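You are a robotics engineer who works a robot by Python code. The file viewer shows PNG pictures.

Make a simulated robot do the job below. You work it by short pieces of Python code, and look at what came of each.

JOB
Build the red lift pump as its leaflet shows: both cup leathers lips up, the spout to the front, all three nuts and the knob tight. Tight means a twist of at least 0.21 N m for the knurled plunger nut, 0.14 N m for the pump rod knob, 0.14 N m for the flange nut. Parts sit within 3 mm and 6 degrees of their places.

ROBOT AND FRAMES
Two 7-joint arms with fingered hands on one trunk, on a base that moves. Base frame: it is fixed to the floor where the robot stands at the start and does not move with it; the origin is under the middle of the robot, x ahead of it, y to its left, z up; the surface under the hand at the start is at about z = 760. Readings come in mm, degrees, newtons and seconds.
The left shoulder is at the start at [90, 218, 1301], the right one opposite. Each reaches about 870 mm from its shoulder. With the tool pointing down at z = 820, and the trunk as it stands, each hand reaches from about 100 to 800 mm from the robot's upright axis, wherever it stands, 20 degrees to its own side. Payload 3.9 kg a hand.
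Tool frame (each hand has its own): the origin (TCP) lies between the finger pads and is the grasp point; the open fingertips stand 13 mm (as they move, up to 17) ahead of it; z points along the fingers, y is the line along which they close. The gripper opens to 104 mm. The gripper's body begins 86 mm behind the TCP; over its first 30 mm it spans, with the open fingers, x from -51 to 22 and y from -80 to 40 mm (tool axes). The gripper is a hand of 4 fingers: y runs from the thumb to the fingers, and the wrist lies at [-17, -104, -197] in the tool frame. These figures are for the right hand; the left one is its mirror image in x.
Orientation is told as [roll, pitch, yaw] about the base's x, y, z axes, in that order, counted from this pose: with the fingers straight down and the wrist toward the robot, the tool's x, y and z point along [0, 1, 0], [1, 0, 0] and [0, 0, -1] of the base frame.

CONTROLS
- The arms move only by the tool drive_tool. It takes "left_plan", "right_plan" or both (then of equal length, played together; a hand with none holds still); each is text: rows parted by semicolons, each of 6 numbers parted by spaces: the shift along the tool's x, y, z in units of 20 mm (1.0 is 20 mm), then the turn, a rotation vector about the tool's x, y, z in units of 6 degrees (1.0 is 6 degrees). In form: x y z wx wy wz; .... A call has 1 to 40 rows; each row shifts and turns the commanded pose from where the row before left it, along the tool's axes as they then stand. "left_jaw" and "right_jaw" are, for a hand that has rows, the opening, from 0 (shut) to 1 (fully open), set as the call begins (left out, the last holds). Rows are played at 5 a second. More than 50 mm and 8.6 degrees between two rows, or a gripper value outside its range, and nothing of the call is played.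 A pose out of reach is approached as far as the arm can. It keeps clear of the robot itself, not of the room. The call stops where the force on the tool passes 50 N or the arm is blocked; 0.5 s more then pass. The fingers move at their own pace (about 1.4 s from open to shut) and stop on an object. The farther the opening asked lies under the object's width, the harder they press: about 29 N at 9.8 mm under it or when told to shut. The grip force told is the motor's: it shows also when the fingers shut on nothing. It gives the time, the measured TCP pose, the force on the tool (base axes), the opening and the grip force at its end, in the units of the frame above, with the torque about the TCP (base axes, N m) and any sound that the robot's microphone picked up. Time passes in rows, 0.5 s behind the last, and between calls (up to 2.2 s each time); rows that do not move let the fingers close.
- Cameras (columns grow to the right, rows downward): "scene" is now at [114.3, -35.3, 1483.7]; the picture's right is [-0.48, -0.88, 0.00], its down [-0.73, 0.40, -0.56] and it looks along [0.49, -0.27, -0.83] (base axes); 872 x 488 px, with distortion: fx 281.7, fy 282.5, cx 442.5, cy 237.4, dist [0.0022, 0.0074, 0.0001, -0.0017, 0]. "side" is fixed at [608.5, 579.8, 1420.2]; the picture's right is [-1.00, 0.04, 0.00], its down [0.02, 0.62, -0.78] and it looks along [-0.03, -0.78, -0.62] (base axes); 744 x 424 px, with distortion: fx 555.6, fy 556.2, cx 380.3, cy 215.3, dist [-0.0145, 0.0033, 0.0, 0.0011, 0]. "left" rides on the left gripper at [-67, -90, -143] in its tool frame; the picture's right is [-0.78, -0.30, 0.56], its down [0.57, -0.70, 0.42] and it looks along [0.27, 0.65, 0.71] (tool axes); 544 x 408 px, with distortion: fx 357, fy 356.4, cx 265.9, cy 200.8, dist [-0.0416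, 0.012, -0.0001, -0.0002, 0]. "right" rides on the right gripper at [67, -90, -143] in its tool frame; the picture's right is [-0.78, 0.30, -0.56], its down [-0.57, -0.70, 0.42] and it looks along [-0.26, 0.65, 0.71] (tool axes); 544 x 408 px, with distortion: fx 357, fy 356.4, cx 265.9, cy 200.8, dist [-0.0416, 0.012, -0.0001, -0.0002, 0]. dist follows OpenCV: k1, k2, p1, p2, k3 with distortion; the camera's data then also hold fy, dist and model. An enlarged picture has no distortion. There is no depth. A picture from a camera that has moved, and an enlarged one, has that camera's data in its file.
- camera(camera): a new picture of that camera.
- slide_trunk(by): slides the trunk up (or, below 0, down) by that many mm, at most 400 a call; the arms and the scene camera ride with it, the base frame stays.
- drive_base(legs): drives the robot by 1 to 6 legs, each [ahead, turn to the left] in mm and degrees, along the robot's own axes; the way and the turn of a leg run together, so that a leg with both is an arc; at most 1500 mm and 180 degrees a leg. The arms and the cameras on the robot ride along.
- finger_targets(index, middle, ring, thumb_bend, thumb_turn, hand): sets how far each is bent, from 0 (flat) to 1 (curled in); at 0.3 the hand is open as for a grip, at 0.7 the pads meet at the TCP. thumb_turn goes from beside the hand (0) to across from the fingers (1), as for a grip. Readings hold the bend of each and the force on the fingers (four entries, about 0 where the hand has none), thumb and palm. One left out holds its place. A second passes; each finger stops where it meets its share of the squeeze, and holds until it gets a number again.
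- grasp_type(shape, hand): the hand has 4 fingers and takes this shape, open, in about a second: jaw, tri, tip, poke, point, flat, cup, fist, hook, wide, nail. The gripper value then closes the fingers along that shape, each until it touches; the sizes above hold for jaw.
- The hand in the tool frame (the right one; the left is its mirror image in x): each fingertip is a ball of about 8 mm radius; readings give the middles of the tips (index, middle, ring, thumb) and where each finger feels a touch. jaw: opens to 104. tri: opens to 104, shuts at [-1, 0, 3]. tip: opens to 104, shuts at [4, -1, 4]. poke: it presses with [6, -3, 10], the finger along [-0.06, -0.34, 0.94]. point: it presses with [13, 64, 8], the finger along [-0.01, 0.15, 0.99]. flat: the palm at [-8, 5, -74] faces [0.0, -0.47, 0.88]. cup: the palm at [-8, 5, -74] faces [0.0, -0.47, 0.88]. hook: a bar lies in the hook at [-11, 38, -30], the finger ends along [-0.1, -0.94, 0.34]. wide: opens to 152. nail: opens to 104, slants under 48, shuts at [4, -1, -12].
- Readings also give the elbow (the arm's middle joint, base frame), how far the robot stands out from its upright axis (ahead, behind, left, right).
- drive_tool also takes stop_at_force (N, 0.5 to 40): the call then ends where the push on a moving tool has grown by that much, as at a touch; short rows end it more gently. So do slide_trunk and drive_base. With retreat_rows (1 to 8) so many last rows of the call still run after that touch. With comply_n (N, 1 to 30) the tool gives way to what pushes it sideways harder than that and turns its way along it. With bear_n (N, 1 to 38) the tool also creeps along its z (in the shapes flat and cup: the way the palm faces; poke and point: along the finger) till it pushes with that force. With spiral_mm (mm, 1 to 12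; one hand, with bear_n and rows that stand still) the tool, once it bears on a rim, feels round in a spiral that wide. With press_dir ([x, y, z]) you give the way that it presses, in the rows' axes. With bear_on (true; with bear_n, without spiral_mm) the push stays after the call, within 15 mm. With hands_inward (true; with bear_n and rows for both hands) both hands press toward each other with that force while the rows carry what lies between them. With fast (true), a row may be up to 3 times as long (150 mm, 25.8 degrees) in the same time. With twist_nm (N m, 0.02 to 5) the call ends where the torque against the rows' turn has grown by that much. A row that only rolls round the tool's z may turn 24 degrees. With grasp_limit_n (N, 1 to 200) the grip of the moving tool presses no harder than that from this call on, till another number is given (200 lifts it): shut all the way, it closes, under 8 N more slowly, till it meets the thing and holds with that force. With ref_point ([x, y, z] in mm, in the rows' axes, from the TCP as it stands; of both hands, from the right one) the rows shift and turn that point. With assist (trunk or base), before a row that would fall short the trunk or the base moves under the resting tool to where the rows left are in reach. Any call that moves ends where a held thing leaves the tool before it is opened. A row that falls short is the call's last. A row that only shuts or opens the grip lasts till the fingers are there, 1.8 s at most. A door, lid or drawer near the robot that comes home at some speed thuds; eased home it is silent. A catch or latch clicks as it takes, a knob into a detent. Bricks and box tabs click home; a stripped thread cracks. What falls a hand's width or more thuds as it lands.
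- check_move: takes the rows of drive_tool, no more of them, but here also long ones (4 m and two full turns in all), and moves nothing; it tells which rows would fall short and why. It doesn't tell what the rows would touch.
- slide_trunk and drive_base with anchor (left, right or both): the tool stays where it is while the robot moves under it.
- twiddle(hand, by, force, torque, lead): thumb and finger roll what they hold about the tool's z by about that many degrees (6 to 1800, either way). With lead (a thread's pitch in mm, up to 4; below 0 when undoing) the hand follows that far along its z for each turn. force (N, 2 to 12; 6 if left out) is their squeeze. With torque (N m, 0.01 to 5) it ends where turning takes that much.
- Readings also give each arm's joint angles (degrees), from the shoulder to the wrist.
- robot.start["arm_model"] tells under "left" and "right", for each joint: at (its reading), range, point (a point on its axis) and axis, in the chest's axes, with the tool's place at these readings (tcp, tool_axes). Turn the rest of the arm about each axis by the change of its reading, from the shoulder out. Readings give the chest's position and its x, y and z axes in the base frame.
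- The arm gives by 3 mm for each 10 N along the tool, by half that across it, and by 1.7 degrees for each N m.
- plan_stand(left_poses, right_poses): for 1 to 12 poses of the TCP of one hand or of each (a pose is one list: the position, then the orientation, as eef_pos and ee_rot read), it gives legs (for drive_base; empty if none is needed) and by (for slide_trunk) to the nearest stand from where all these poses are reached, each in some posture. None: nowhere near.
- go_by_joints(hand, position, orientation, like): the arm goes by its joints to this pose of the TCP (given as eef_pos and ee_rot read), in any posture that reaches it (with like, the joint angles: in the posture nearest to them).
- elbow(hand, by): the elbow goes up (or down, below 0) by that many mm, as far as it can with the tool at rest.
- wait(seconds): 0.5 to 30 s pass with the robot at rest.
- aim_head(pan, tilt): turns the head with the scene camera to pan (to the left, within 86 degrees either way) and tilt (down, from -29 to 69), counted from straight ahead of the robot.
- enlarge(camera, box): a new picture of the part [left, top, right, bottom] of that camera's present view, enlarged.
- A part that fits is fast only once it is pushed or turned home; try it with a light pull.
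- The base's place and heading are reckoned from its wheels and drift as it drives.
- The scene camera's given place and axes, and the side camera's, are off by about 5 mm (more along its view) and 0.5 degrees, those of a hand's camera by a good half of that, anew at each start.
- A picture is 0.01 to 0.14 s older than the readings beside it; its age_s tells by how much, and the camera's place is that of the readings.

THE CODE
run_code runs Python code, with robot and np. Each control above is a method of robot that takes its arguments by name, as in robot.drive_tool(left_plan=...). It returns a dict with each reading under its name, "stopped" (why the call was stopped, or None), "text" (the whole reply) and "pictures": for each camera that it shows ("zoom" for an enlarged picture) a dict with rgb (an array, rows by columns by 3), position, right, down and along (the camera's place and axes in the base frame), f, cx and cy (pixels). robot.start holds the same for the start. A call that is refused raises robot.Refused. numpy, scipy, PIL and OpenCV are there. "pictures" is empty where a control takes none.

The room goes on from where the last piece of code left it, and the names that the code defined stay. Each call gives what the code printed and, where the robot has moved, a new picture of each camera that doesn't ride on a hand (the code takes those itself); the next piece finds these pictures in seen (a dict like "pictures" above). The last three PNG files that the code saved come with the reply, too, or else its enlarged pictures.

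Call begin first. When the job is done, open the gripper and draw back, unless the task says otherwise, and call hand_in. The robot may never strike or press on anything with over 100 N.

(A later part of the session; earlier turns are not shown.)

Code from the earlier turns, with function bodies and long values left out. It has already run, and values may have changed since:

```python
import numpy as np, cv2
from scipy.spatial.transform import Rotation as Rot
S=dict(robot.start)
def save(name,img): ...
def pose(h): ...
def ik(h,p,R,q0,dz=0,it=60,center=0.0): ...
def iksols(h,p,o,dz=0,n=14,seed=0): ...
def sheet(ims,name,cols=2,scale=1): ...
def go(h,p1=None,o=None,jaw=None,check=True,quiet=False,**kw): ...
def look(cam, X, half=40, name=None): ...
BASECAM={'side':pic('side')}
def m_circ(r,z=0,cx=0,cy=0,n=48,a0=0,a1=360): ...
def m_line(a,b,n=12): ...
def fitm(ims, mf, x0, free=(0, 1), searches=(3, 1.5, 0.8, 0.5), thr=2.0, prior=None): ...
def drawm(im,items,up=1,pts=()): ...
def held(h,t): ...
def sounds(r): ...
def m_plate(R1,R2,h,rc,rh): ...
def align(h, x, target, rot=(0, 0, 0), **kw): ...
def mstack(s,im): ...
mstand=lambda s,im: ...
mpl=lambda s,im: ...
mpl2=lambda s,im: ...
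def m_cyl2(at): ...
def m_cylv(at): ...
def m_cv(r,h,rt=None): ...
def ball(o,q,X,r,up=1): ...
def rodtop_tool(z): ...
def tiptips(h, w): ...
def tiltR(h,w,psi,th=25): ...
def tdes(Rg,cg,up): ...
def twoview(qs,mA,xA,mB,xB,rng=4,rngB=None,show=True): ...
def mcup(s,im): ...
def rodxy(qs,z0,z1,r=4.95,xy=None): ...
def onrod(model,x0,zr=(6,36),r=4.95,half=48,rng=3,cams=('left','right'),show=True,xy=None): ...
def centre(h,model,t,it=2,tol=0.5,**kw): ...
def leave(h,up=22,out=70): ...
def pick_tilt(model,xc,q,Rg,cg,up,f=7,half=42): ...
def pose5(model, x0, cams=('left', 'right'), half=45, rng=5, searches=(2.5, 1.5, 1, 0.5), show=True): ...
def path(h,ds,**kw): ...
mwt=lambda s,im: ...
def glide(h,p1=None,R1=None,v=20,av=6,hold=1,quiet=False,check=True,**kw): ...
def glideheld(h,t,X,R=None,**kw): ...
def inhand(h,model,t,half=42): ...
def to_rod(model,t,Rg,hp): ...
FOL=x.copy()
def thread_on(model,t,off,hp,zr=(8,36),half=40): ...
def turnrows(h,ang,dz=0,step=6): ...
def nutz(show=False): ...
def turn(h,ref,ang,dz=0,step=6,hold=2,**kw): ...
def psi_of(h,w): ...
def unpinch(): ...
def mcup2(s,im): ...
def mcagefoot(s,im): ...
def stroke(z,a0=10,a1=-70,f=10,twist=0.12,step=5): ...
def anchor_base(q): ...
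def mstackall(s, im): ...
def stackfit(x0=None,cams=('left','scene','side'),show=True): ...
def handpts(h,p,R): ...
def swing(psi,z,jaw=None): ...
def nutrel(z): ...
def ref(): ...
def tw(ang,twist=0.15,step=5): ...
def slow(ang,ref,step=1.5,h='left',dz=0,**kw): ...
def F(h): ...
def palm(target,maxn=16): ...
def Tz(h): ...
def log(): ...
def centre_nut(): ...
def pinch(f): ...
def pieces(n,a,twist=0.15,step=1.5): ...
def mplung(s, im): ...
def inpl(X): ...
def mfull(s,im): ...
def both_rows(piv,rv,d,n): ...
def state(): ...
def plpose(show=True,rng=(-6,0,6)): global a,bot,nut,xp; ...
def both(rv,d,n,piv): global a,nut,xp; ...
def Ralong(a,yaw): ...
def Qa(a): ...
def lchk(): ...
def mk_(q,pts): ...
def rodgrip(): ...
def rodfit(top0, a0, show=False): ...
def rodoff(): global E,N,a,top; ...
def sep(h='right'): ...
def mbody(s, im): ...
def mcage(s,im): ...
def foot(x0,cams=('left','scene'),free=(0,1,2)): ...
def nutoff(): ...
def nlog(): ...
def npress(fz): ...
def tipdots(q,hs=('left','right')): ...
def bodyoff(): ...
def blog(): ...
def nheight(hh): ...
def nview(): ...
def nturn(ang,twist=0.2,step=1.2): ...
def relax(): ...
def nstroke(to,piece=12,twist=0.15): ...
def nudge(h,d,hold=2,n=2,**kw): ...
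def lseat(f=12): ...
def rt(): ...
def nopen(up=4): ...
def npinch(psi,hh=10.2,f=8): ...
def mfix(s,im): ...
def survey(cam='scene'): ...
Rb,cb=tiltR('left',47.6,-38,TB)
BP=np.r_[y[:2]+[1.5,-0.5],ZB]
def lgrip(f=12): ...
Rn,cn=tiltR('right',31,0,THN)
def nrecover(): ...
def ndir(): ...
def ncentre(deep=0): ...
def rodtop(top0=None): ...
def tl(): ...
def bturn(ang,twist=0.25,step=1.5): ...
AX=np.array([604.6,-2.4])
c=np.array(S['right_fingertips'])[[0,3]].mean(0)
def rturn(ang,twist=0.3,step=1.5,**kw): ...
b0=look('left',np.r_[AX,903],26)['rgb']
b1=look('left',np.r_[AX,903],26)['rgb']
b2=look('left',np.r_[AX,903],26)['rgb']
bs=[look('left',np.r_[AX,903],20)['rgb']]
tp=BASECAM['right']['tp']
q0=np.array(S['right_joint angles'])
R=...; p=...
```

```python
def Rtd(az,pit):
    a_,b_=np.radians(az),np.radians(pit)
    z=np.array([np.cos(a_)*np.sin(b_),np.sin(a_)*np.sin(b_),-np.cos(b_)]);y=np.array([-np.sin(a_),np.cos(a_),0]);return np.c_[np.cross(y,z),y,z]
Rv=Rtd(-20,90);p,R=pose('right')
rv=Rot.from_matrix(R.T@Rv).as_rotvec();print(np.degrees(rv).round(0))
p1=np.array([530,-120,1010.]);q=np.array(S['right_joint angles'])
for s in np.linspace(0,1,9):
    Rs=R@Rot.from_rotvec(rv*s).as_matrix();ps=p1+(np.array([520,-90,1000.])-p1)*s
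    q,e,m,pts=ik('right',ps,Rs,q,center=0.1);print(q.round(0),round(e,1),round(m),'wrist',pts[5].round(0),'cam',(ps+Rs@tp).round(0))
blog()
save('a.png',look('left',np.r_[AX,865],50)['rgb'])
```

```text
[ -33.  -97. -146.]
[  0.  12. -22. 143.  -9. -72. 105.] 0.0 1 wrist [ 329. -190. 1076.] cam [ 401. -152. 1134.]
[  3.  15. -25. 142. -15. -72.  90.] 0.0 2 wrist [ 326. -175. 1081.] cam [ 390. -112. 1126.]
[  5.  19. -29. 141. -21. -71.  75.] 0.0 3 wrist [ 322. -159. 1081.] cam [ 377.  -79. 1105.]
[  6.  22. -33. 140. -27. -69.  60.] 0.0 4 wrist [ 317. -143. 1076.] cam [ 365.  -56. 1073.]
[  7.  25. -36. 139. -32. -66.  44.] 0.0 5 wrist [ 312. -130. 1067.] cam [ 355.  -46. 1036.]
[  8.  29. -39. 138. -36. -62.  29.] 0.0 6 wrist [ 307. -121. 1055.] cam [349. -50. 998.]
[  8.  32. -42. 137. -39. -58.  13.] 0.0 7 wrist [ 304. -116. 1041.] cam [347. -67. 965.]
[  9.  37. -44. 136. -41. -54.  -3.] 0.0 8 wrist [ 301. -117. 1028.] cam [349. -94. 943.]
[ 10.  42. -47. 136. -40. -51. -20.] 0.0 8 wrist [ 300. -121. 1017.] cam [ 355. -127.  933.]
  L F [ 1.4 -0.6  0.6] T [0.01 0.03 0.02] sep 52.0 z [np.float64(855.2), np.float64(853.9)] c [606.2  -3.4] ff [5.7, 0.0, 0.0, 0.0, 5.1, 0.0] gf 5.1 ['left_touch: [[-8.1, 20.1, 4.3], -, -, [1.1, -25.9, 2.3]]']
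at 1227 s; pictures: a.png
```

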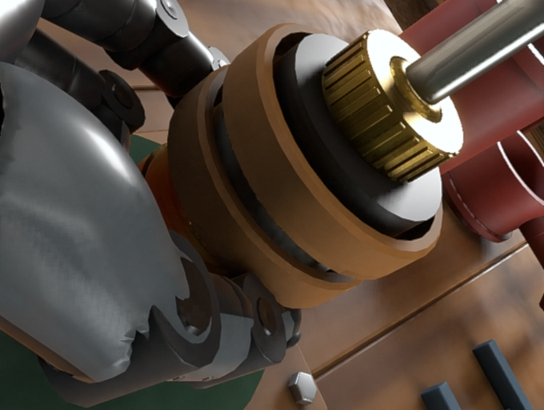

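```python
glide('right',[570,-135,1010],v=15)
p,R=pose('right');Rm=R@Rot.from_rotvec(rv*0.5).as_matrix()
glide('right',[570,-130,1010],Rm,av=6)
glide('right',[560,-115,1000],Rv,av=6);print(S['right_joint angles'])
glide('right',[556,-75,968],Rv,v=10);print(S['right_joint angles'])
q=look('right',np.r_[AX,903],20);print(q['position'])
blog();tl()
sheet([np.rot90(q['rgb'],0),look('right',np.r_[AX,880],60)['rgb']],'a.png',2,1.5)
```

```text
right p [ 569.6 -134.3 1010.4] rpy [ 71.1  10.5 -44.7] F [ 0.1 -0.2  0.1] T [ 0.   -0.01  0.01] w 43.3 gf 0.0 ff [0.0, 0.0, 0.0, 0.0, 0.0, 0.0] stop: None
right p [ 570.  -131.4 1009. ] rpy [ -4.  -45.6   5.8] F [ 0.6 -0.2  0.6] T [ 0.01  0.01 -0.05] w 43.3 gf 0.1 ff [0.1, 0.1, 0.0, 0.0, 0.0, 0.0] stop: None
right p [ 559.6 -113.2 1001.4] rpy [-90.1   0.   70.1] F [-1.1  0.2 -0.6] T [-0.01  0.02 -0.02] w 43.3 gf 0.1 ff [0.1, 0.0, 0.0, 0.0, 0.1, 0.1] stop: None
[43.4, 70.8, -70.9, 132.9, -36.7, -57.3, 16.0]
right p [556.1 -76.3 967.8] rpy [-90.1   0.1  70. ] F [ 0.2  0.5 -0.2] T [-0.01 -0.02  0.02] w 43.3 gf 0.1 ff [0.0, 0.0, 0.1, 0.0, 0.0, 0.0] stop: None
[42.9, 60.2, -74.7, 127.6, -40.7, -61.7, 13.4]
[ 393.05 -110.85  900.09]
  L F [-0.7  0.5  0.8] T [ 0.04 -0.02 -0.03] sep 52.0 z [np.float64(855.4), np.float64(853.9)] c [606.1  -3.5] ff [6.0, 0.0, 0.0, 0.0, 6.0, 0.1] gf 5.9 ['left_touch: [[-8.7, 20.3, 4.2], -, -, [1.2, -25.9, 1.5]]']
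   top [ 1.2  2.7 -0.1]
at 1241 s; pictures: scene, side, a.png
```

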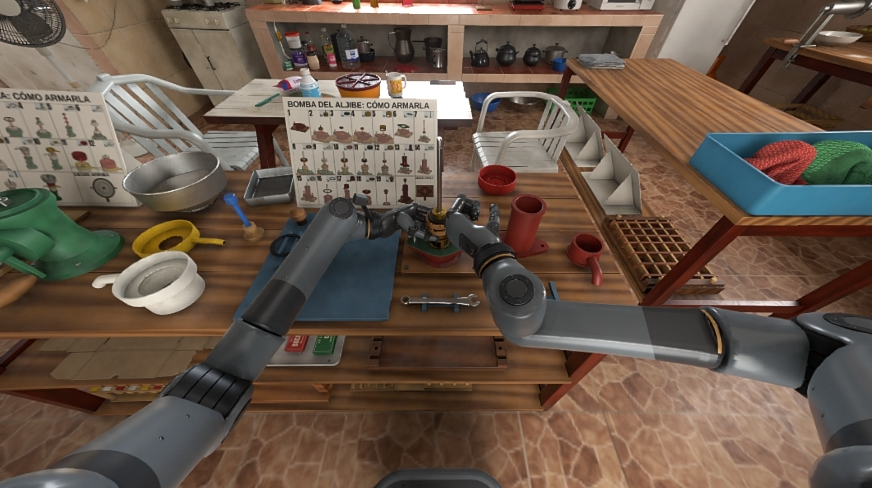

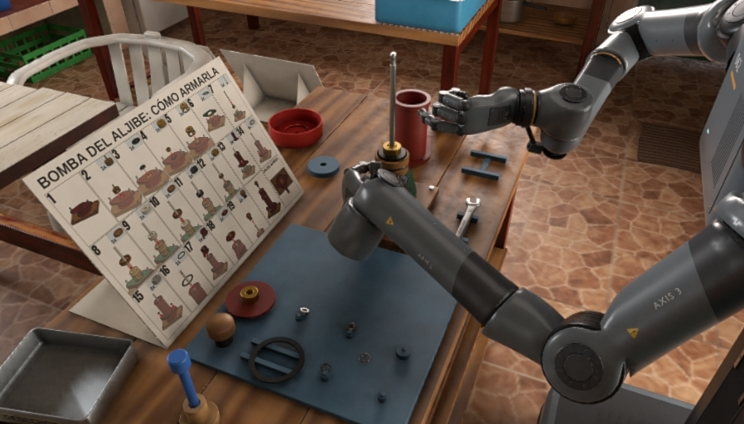

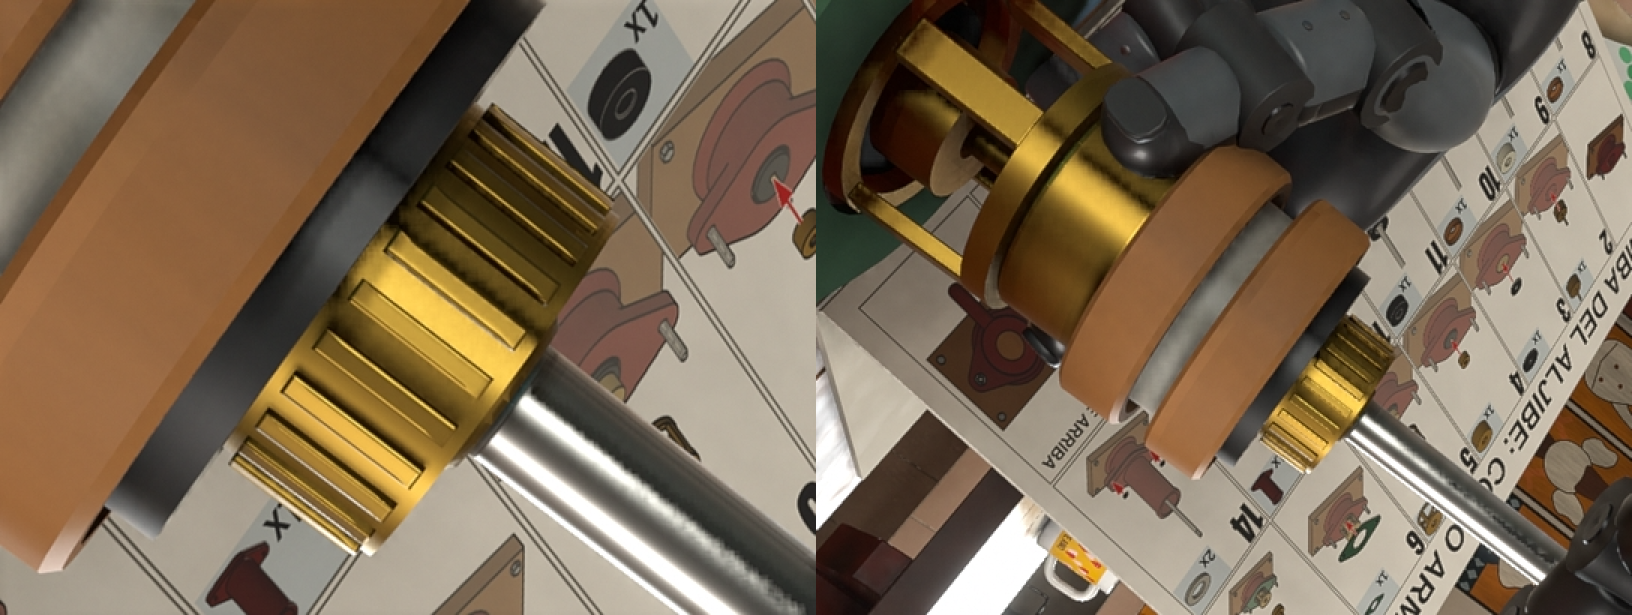

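```python
Rd,cd=tiltR('right',29,80,-82);print(Rd,cd)
AX=np.array([605.8,-1.6])
q=np.array(S['right_joint angles'])
for ps in(70,80,90):
    Rg,_=tiltR('right',29,ps,-82);pp=np.r_[AX,908]-Rg@cd
    q_,e,m,pts=ik('right',pp,Rg,q,center=0.0);print(ps,q_.round(0),round(e,1),round(m),'elbow',pts[3].round(0),'wrist',pts[5].round(0),'cam',(pp+Rg@tp).round(0))
```

```text
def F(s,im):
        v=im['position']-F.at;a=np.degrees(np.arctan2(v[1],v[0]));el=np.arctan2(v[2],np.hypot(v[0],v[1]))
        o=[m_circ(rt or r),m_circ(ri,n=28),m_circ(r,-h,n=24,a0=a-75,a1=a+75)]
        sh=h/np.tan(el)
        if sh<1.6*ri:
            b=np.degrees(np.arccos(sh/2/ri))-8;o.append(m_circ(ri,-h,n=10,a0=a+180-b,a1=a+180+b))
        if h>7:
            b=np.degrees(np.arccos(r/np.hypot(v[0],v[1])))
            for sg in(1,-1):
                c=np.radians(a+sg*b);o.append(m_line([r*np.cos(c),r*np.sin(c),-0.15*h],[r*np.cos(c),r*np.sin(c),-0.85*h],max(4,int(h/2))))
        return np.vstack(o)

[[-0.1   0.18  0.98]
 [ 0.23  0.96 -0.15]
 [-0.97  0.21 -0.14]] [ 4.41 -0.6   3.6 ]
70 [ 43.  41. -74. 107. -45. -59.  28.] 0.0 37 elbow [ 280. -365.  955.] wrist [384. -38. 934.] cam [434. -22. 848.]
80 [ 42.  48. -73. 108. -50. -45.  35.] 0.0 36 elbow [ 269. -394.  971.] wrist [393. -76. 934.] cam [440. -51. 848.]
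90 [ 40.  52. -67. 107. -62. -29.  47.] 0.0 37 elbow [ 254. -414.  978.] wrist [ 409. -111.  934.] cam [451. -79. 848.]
at 1241 s; pictures: none, as the robot has not moved
```

```python
Rd,cd=tiltR('right',29,72,-82);nd=np.cross(Rd@(np.subtract(*tiptips('right',29))),[0,0,1]);nd/=np.linalg.norm(nd);print(nd)
glide('right',np.r_[AX,925]-nd*75-Rd@cd,Rd,v=10,av=3);print(S['right_joint angles'])
r=glide('right',np.r_[AX,917]-nd*22-Rd@cd,Rd,v=5,stop_at_force=2)
def views3(z=905,hw=40): return [tipdots(look(c,np.r_[AX,z],hw),('right',)) for c in('scene','side','left','right')]
sheet(views3(905,55),'a.png',2,1)
```

```text
[ 0.95 -0.31  0.  ]
right p [533.3  23.6 930.4] rpy [-82.  -12.7  71.6] F [ 0.4 -0.   0.7] T [ 0.05  0.02 -0.02] w 43.3 gf 0.0 ff [0.0, 0.1, 0.0, 0.0, 0.0, 0.1] stop: None
[41.5, 40.0, -78.5, 117.5, -46.9, -66.9, 22.5]
right p [580.5   4.2 921.5] rpy [-81.9 -12.6  71. ] F [-0.3  0.5 -0.3] T [-0.03  0.02  0.04] w 43.3 gf 0.0 ff [0.0, 0.0, 0.1, 0.1, 0.0, 0.0] stop: None
at 1249 s; pictures: scene, side, a.png
```

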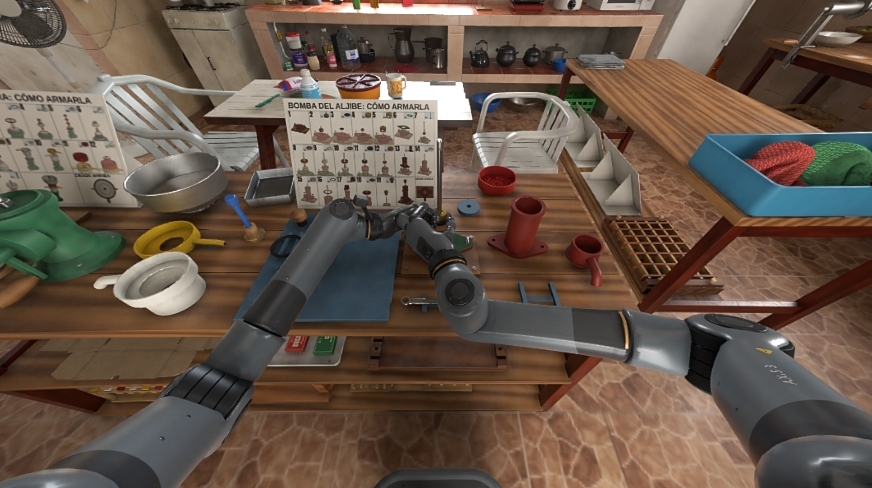

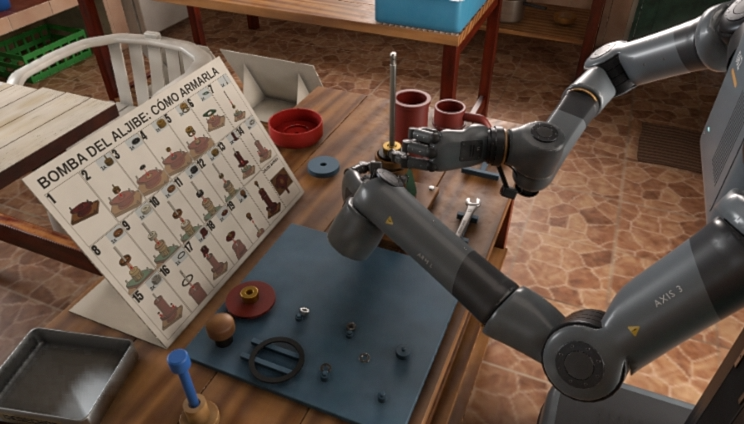

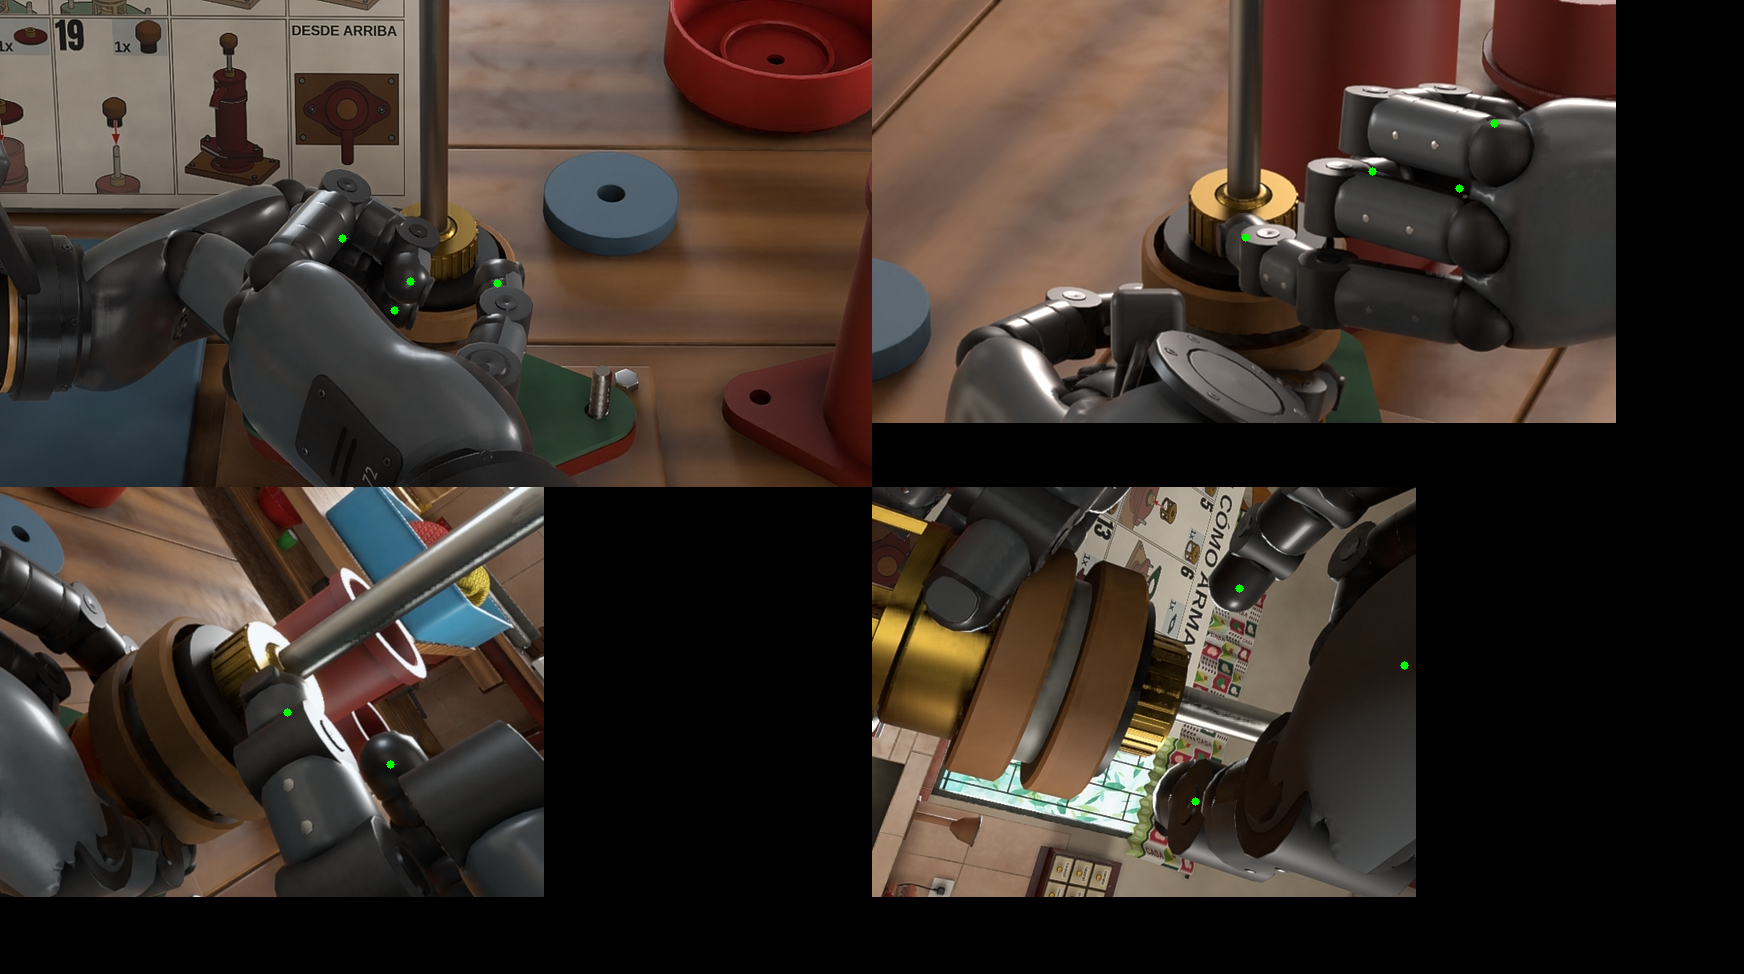

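```python
def mlow(s,im):
    v=im['position']-np.r_[AX,899];an=np.degrees(np.arctan2(v[1],v[0]));D=np.hypot(*v[:2]);o=[]
    for r_,z_ in((30.3,-12.2),(30.3,-31.4),(26.7,0),(14.6,12.9),(30.3,-5.0)): o.append(m_circ(r_,z_,n=20,a0=an-70,a1=an+70))
    for r_,z0,z1 in((30.3,-11.5,-5.5),(30.3,-30.5,-24.5),(15.2,4,11),(5,18,45),(23.8,-52,-42)):
        b=np.degrees(np.arccos(r_/D))
        for sg in(1,-1):
            c=np.radians(an+sg*b);o.append(m_line([r_*np.cos(c),r_*np.sin(c),z0],[r_*np.cos(c),r_*np.sin(c),z1],10))
    return np.vstack(o)
def lowoff():
    q=look('right',np.r_[AX,890],42)
    dz=(pose('right')[0]-q['tcp'])/2;q['position']=q['position']+dz;q['tcp']=q['tcp']+dz
    x,n,m=fitm([q],mlow,np.r_[AX,FOL[2]],free=(0,1,2),searches=(4,3,2,1,.5))
    d=x[:3]-(q['tcp']+q['R']@cd);e=q['R']@np.subtract(*tiptips('right',29));e/=np.linalg.norm(e);n_=np.cross(e,[0,0,1])
    print('  axis',x[:3].round(1),n,m,' off e %.1f n %.1f h %.1f'%(d@e,d@n_,-d[2]));lowoff.im=drawm(q,[(mlow,x)]);return d,e,n_
d,e,n_=lowoff();i0=lowoff.im
nudge('right',e*(d@e)+n_*(d@n_-8),n=6,hold=1,stop_at_force=2)
d,e,n_=lowoff();print(F('right'))
sheet([i0,lowoff.im],'a.png',2,1.5)
```

```text
axis [607.8  -1.7 898.6] 88 0.16  off e 1.4 n 23.9 h 18.1
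  axis [606.6  -1.4 898.8] 85 0.17  off e -1.2 n 7.3 h 18.0
[-0.01 -0.22 -0.4 ]
at 1250 s; pictures: scene, side, a.png
```

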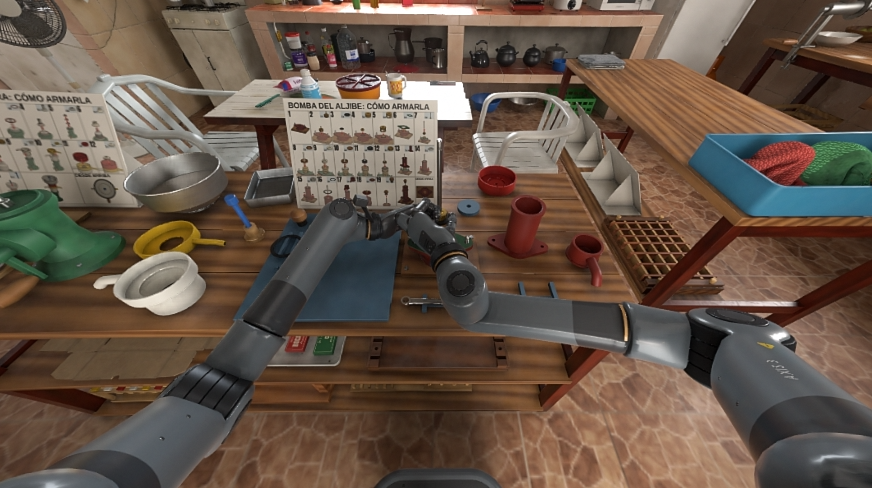

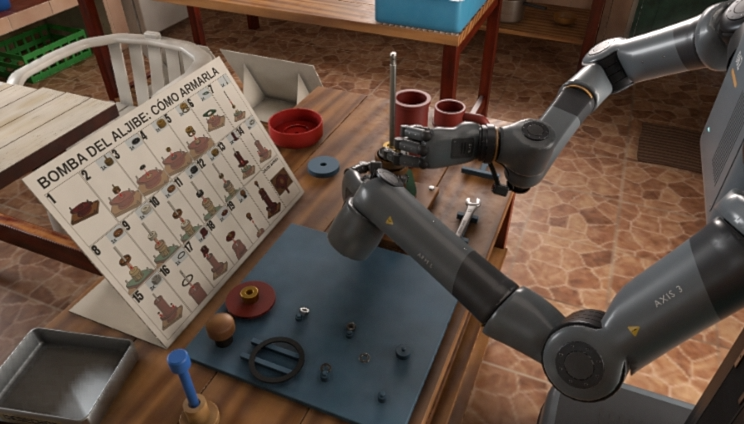

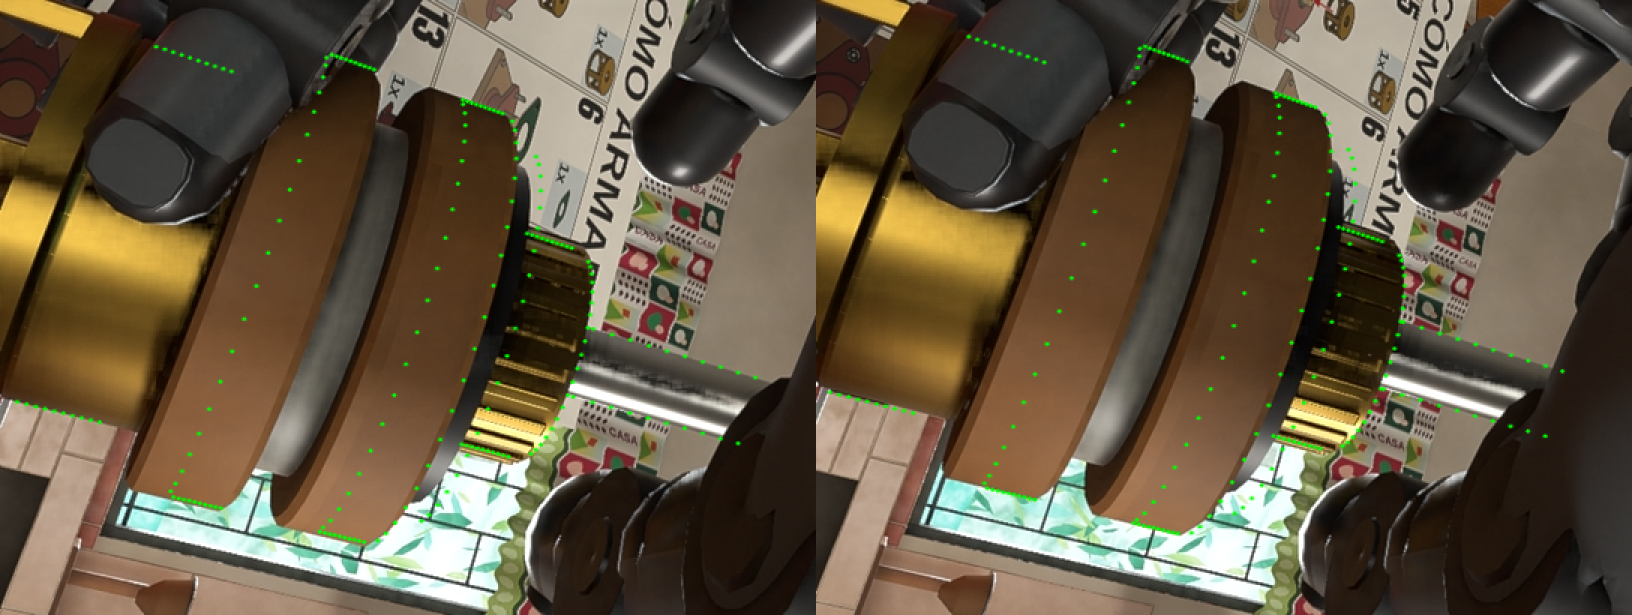

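```python
def mlow(s,im):
    v=im['position']-np.r_[AX,899];an=np.degrees(np.arctan2(v[1],v[0]));D=np.hypot(*v[:2]);o=[]
    for r_,z_ in((23.6,0.5),(14.6,12.9),(30.3,-5.0)): o.append(m_circ(r_,z_,n=20,a0=an-70,a1=an+70))
    for r_,z0,z1 in((30.3,-15,-5.5),(30.3,-34,-24.5),(15.3,4,11),(5,18,38),(23.8,-52,-42)):
        b=np.degrees(np.arccos(r_/D))
        for sg in(1,-1):
            c=np.radians(an+sg*b);o.append(m_line([r_*np.cos(c),r_*np.sin(c),z0],[r_*np.cos(c),r_*np.sin(c),z1],12))
    return np.vstack(o)
def lcentre(deep,hh=None):
    for k in range(4):
        d,e,n_=lowoff();m_=e*(d@e)+n_*(d@n_+deep)+np.array([0,0,0 if hh is None else hh+d[2]])
        if np.linalg.norm(m_)<0.7: break
        nudge('right',m_*0.85,n=max(2,int(np.linalg.norm(m_)/2)),hold=1,stop_at_force=2)
lcentre(1.5,17)
go('right',jaw=0.35,check=False,quiet=True,hold=1);print(S['right_gripper_width'],S['right_bend'])
lcentre(1.5,12);print(F('right'))
i0=lowoff.im
for k in range(9):
    f=nudge('right',[0,0,-1],n=1,hold=2);d,e,n_=lowoff();print(f.round(1),S['right_finger forces'],rt())
    if np.linalg.norm(f)>2: break
tl()
sheet([i0,lowoff.im,look('left',np.r_[AX,903],30)['rgb'],look('side',np.r_[AX,903],30)['rgb']],'a.png',2,1.2)
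```

```text
axis [606.6  -1.4 898.6] 113 0.12  off e -1.2 n 7.3 h 18.1
  axis [607.   -1.5 898.6] 107 0.15  off e -0.7 n 0.1 h 17.0
  axis [607.   -1.3 898. ] 87 0.17  off e 0.8 n -1.4 h 17.3
  axis [607.   -1.3 898.1] 94 0.15  off e 0.7 n -1.3 h 17.1
37.7 [0.56, 0.93, 0.95, 0.56, 1.0]
  axis [604.8  -1.6 898.4] 70 0.23  off e -1.5 n -3.2 h 17.1
  axis [606.5  -2.6 898.8] 90 0.16  off e 1.0 n -1.1 h 12.5
  axis [604.7  -2.4 898.4] 68 0.22  off e -1.3 n -2.3 h 12.7
  axis [606.   -1.9 899. ] 99 0.13  off e 1.1 n -0.4 h 12.0
[ 0.22 -0.01  0.3 ]
  axis [607.3  -2.  898.8] 96 0.12  off e -0.1 n -1.0 h 10.1
[0.4 0.3 0.5] [0.1, 0.1, 0.0, 0.0, 0.0, 0.1] []
  axis [607.2  -2.  898.7] 87 0.14  off e -0.0 n -1.4 h 9.8
[-0.2  0.2  0. ] [0.0, 0.0, 0.1, 0.0, 0.1, 0.0] []
  axis [604.7  -2.6 898.3] 96 0.14  off e -1.4 n -2.7 h 9.0
[-0.4 -0.5  1.3] [0.0, 0.0, 0.1, 0.0, 0.0, 0.0] []
  axis [605.2  -2.6 898.7] 112 0.12  off e -1.2 n -2.2 h 7.9
[-0.6 -0.3  2.7] [0.0, 0.0, 0.1, 0.0, 0.0, 0.0] []
   top [-3.4 -0.   0.4]
at 1261 s; pictures: scene, side, a.png
```

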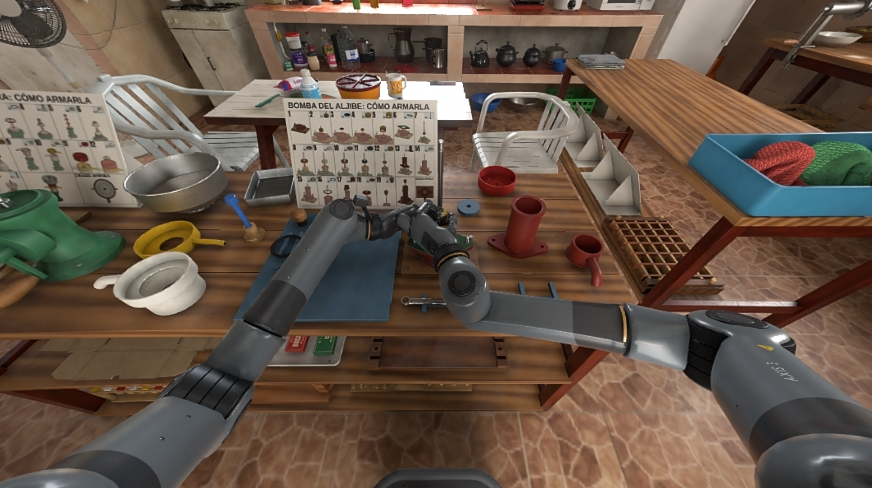

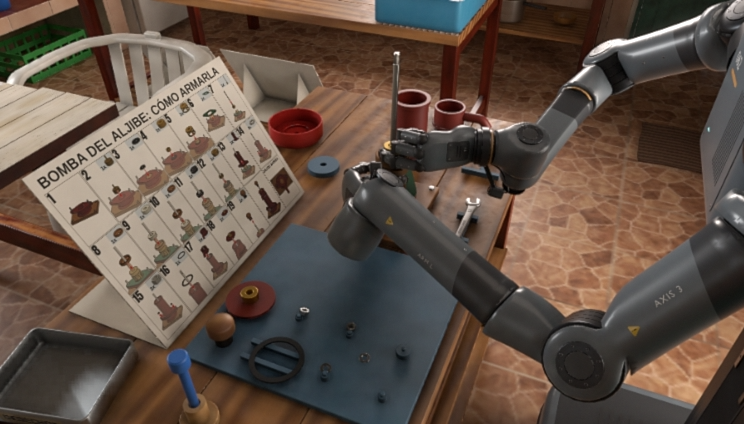

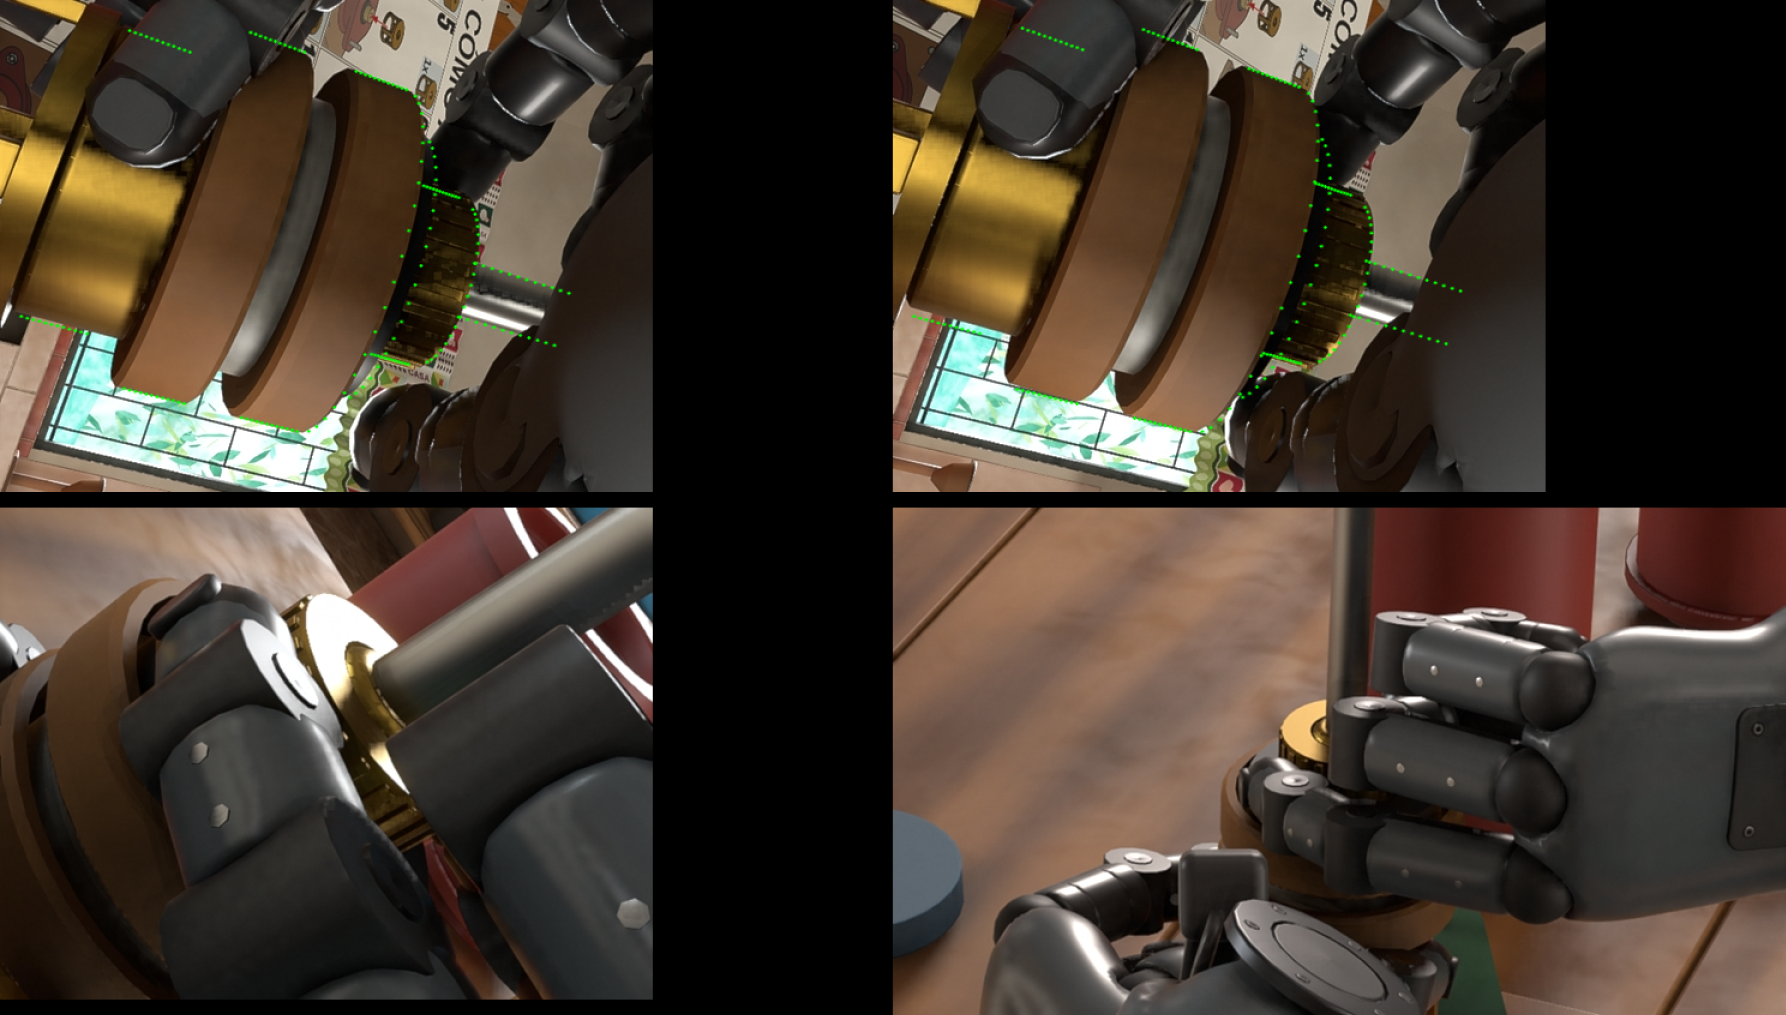

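```python
print(nudge('right',[0,0,3],n=2,hold=1));tl()
go('left',jaw=0.52,check=False,quiet=True,hold=2);tl()
BP[:2]=AX-[0.5,0.8]
slow(-40-psi_of('left',47.6),cb,step=2.5,stop_at_force=3);print(S['stopped'],psi_of('left',47.6))
for k in range(3):
    d,q=bodyoff();dz=854.5-held('left',cb)[2];print(d,dz)
    if np.linalg.norm(d)<0.8 and abs(dz)<0.8: break
    nudge('left',np.r_[d*0.85,dz*0.8],n=3,hold=1)
tl()
sheet([drawm(q,[(mbody,q['x'])]),tipdots(look('right',np.r_[AX,865],50))],'a.png',2,1.3)
```

```text
[ 0.88 -0.26 -0.3 ]
   top [ 1.1  2.5 -0.2]
   top [ 1.2  2.3 -0.2]
None -39.90929611300502
  body [607.3  -1.5 845.5] 57 0.16
[-0.54  2.24] -0.28676829549078775
  body [607.6  -2.5 845.5] 70 0.12
[-0.62  0.48] -0.5867682954907423
   top [ 1.2  2.3 -0.2]
at 1268 s; pictures: scene, side, a.png
```

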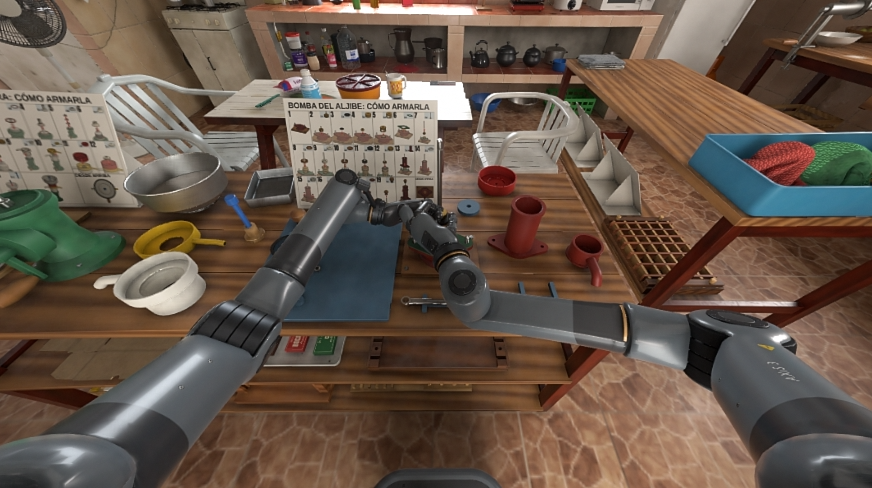

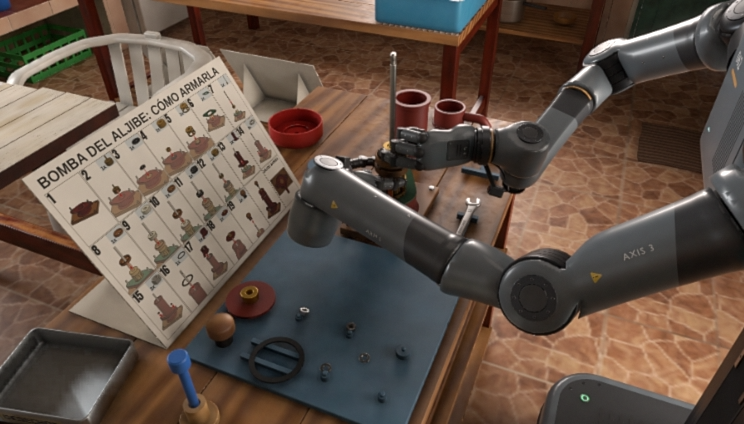

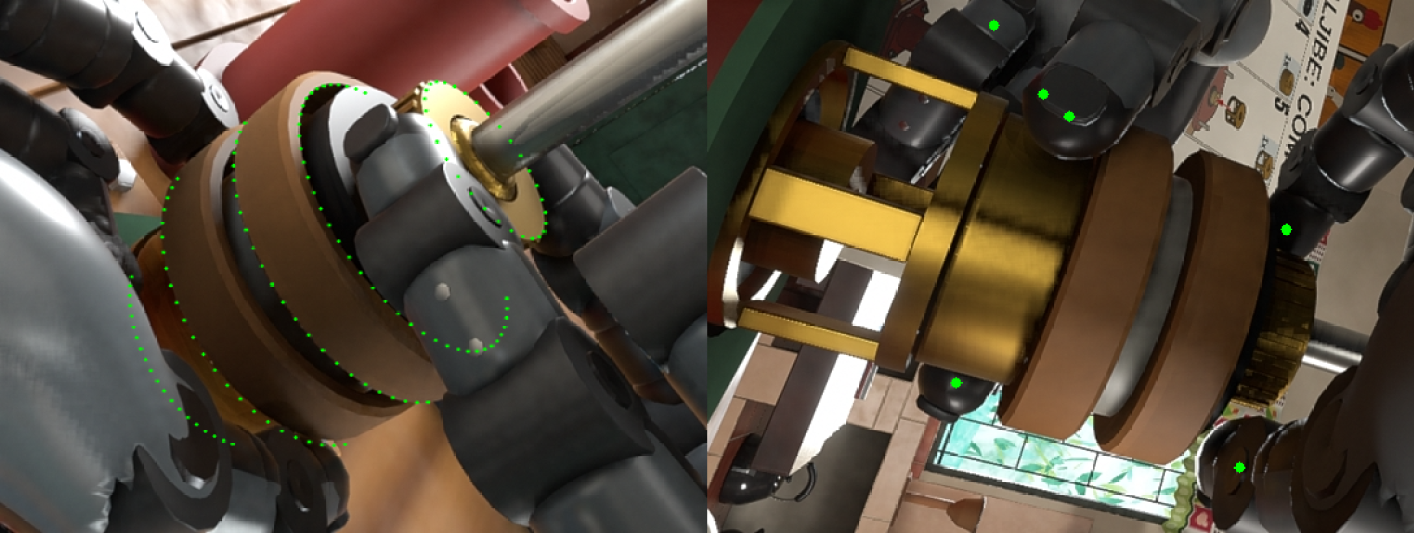

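```python
go('left',jaw=0.0,check=False,grasp_limit_n=5,hold=2,quiet=True)
go('left',jaw=0.0,check=False,grasp_limit_n=13,hold=1,quiet=True);blog();tl()
AX=np.array([606.3,-1.9])
lcentre(1.5,9.3);print(F('right'));tl()
go('right',jaw=0.0,check=False,quiet=True,hold=1,grasp_limit_n=5);nlog();print(rt());d=tl();lowoff();i0=lowoff.im
sheet([i0,look('left',np.r_[AX,903],30)['rgb']],'a.png',2,1.3)
```

```text
L F [-0.2 -0.4 -0.2] T [0.05 0.02 0.  ] sep 57.3 z [np.float64(855.5), np.float64(855.0)] c [607.   -3.2] ff [12.6, 0.1, 0.0, 0.0, 11.9, 0.0] gf 12.9 ['left_touch: [[-8.3, 22.1, 4.4], -, -, [0.2, -25.2, 3.2]]']
   top [ 1.1  2.8 -0.2]
  axis [606.3  -1.5 898.9] 100 0.16  off e 0.1 n -1.5 h 10.2
  axis [606.4  -2.5 898. ] 78 0.19  off e 0.3 n -2.0 h 8.9
[ 0.78 -0.53 -0.6 ]
   top [ 1.1  2.8 -0.2]
  psi 72 F [0.1 0.9 0.4] Tz -0.03 sep 35.8 h [np.float64(8.4), np.float64(8.4)] ff [4.8 0.  3.3] gf 4.9 
['right_touch: [[7.8, 13.9, 3.1], -, -, [0.4, -14.7, 2.8]]']
   top [ 0.3 -0.   0.1]
  axis [606.6  -1.3 899.7] 76 0.2  off e -1.1 n -1.7 h 8.2
at 1273 s; pictures: scene, side, a.png
```

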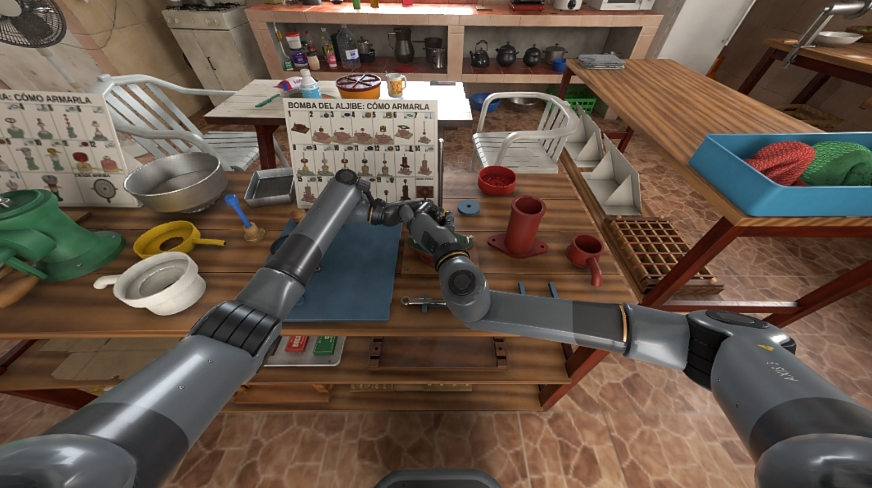

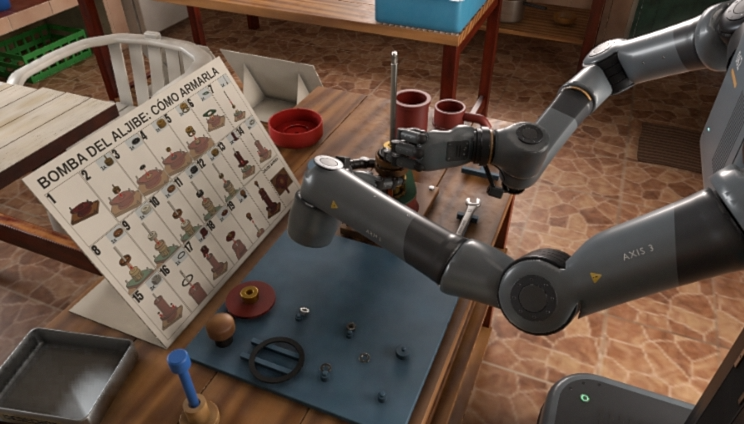

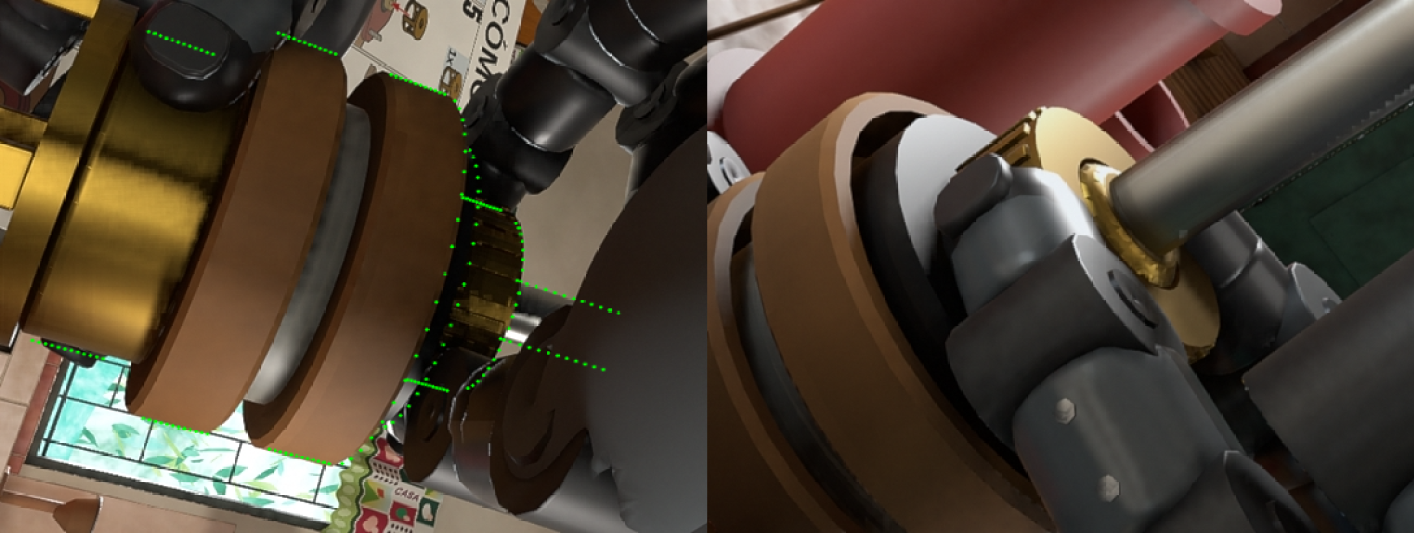

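```python
for f_ in(10,15):
    go('right',jaw=0.0,check=False,quiet=True,hold=1,grasp_limit_n=f_);f,tz,sp=nlog();print(rt(),S['right_gripper_width']);d=tl()
    if np.hypot(*d[:2])>7 or np.linalg.norm(f)>4: break
lowoff();blog()
sheet([lowoff.im,look('left',np.r_[AX,903],30)['rgb']],'a.png',2,1.3)
```

```text
psi 72 F [0.2 1.5 0.2] Tz -0.00 sep 35.5 h [np.float64(8.2), np.float64(9.0)] ff [9.7 0.  8.2] gf 9.8 
['right_touch: [[8.7, 13.8, 3.6], -, -, [-0.2, -15.0, 3.3]]'] 17.9
   top [0.7 1.1 0. ]
  psi 72 F [-1.5  2.1  0.1] Tz -0.03 sep 45.9 h [np.float64(7.4), np.float64(10.1)] ff [0.  0.  0.1] gf 0.0 
[] 18.5
   top [ 9.3 -4.7  0.7]
  axis [608.8  -3.9 899.5] 82 0.16  off e -1.9 n 1.7 h 8.2
  L F [ 4.1 -1.8  0.3] T [0.13 0.21 0.01] sep 54.2 z [np.float64(854.9), np.float64(855.7)] c [607.8  -4. ] ff [7.1, 0.0, 0.0, 0.0, 6.0, 0.1] gf 13.1 ['left_touch: [[-9.5, 23.1, 3.5], -, -, [-1.6, -23.7, 3.3]]']
at 1275 s; pictures: scene, side, a.png
```

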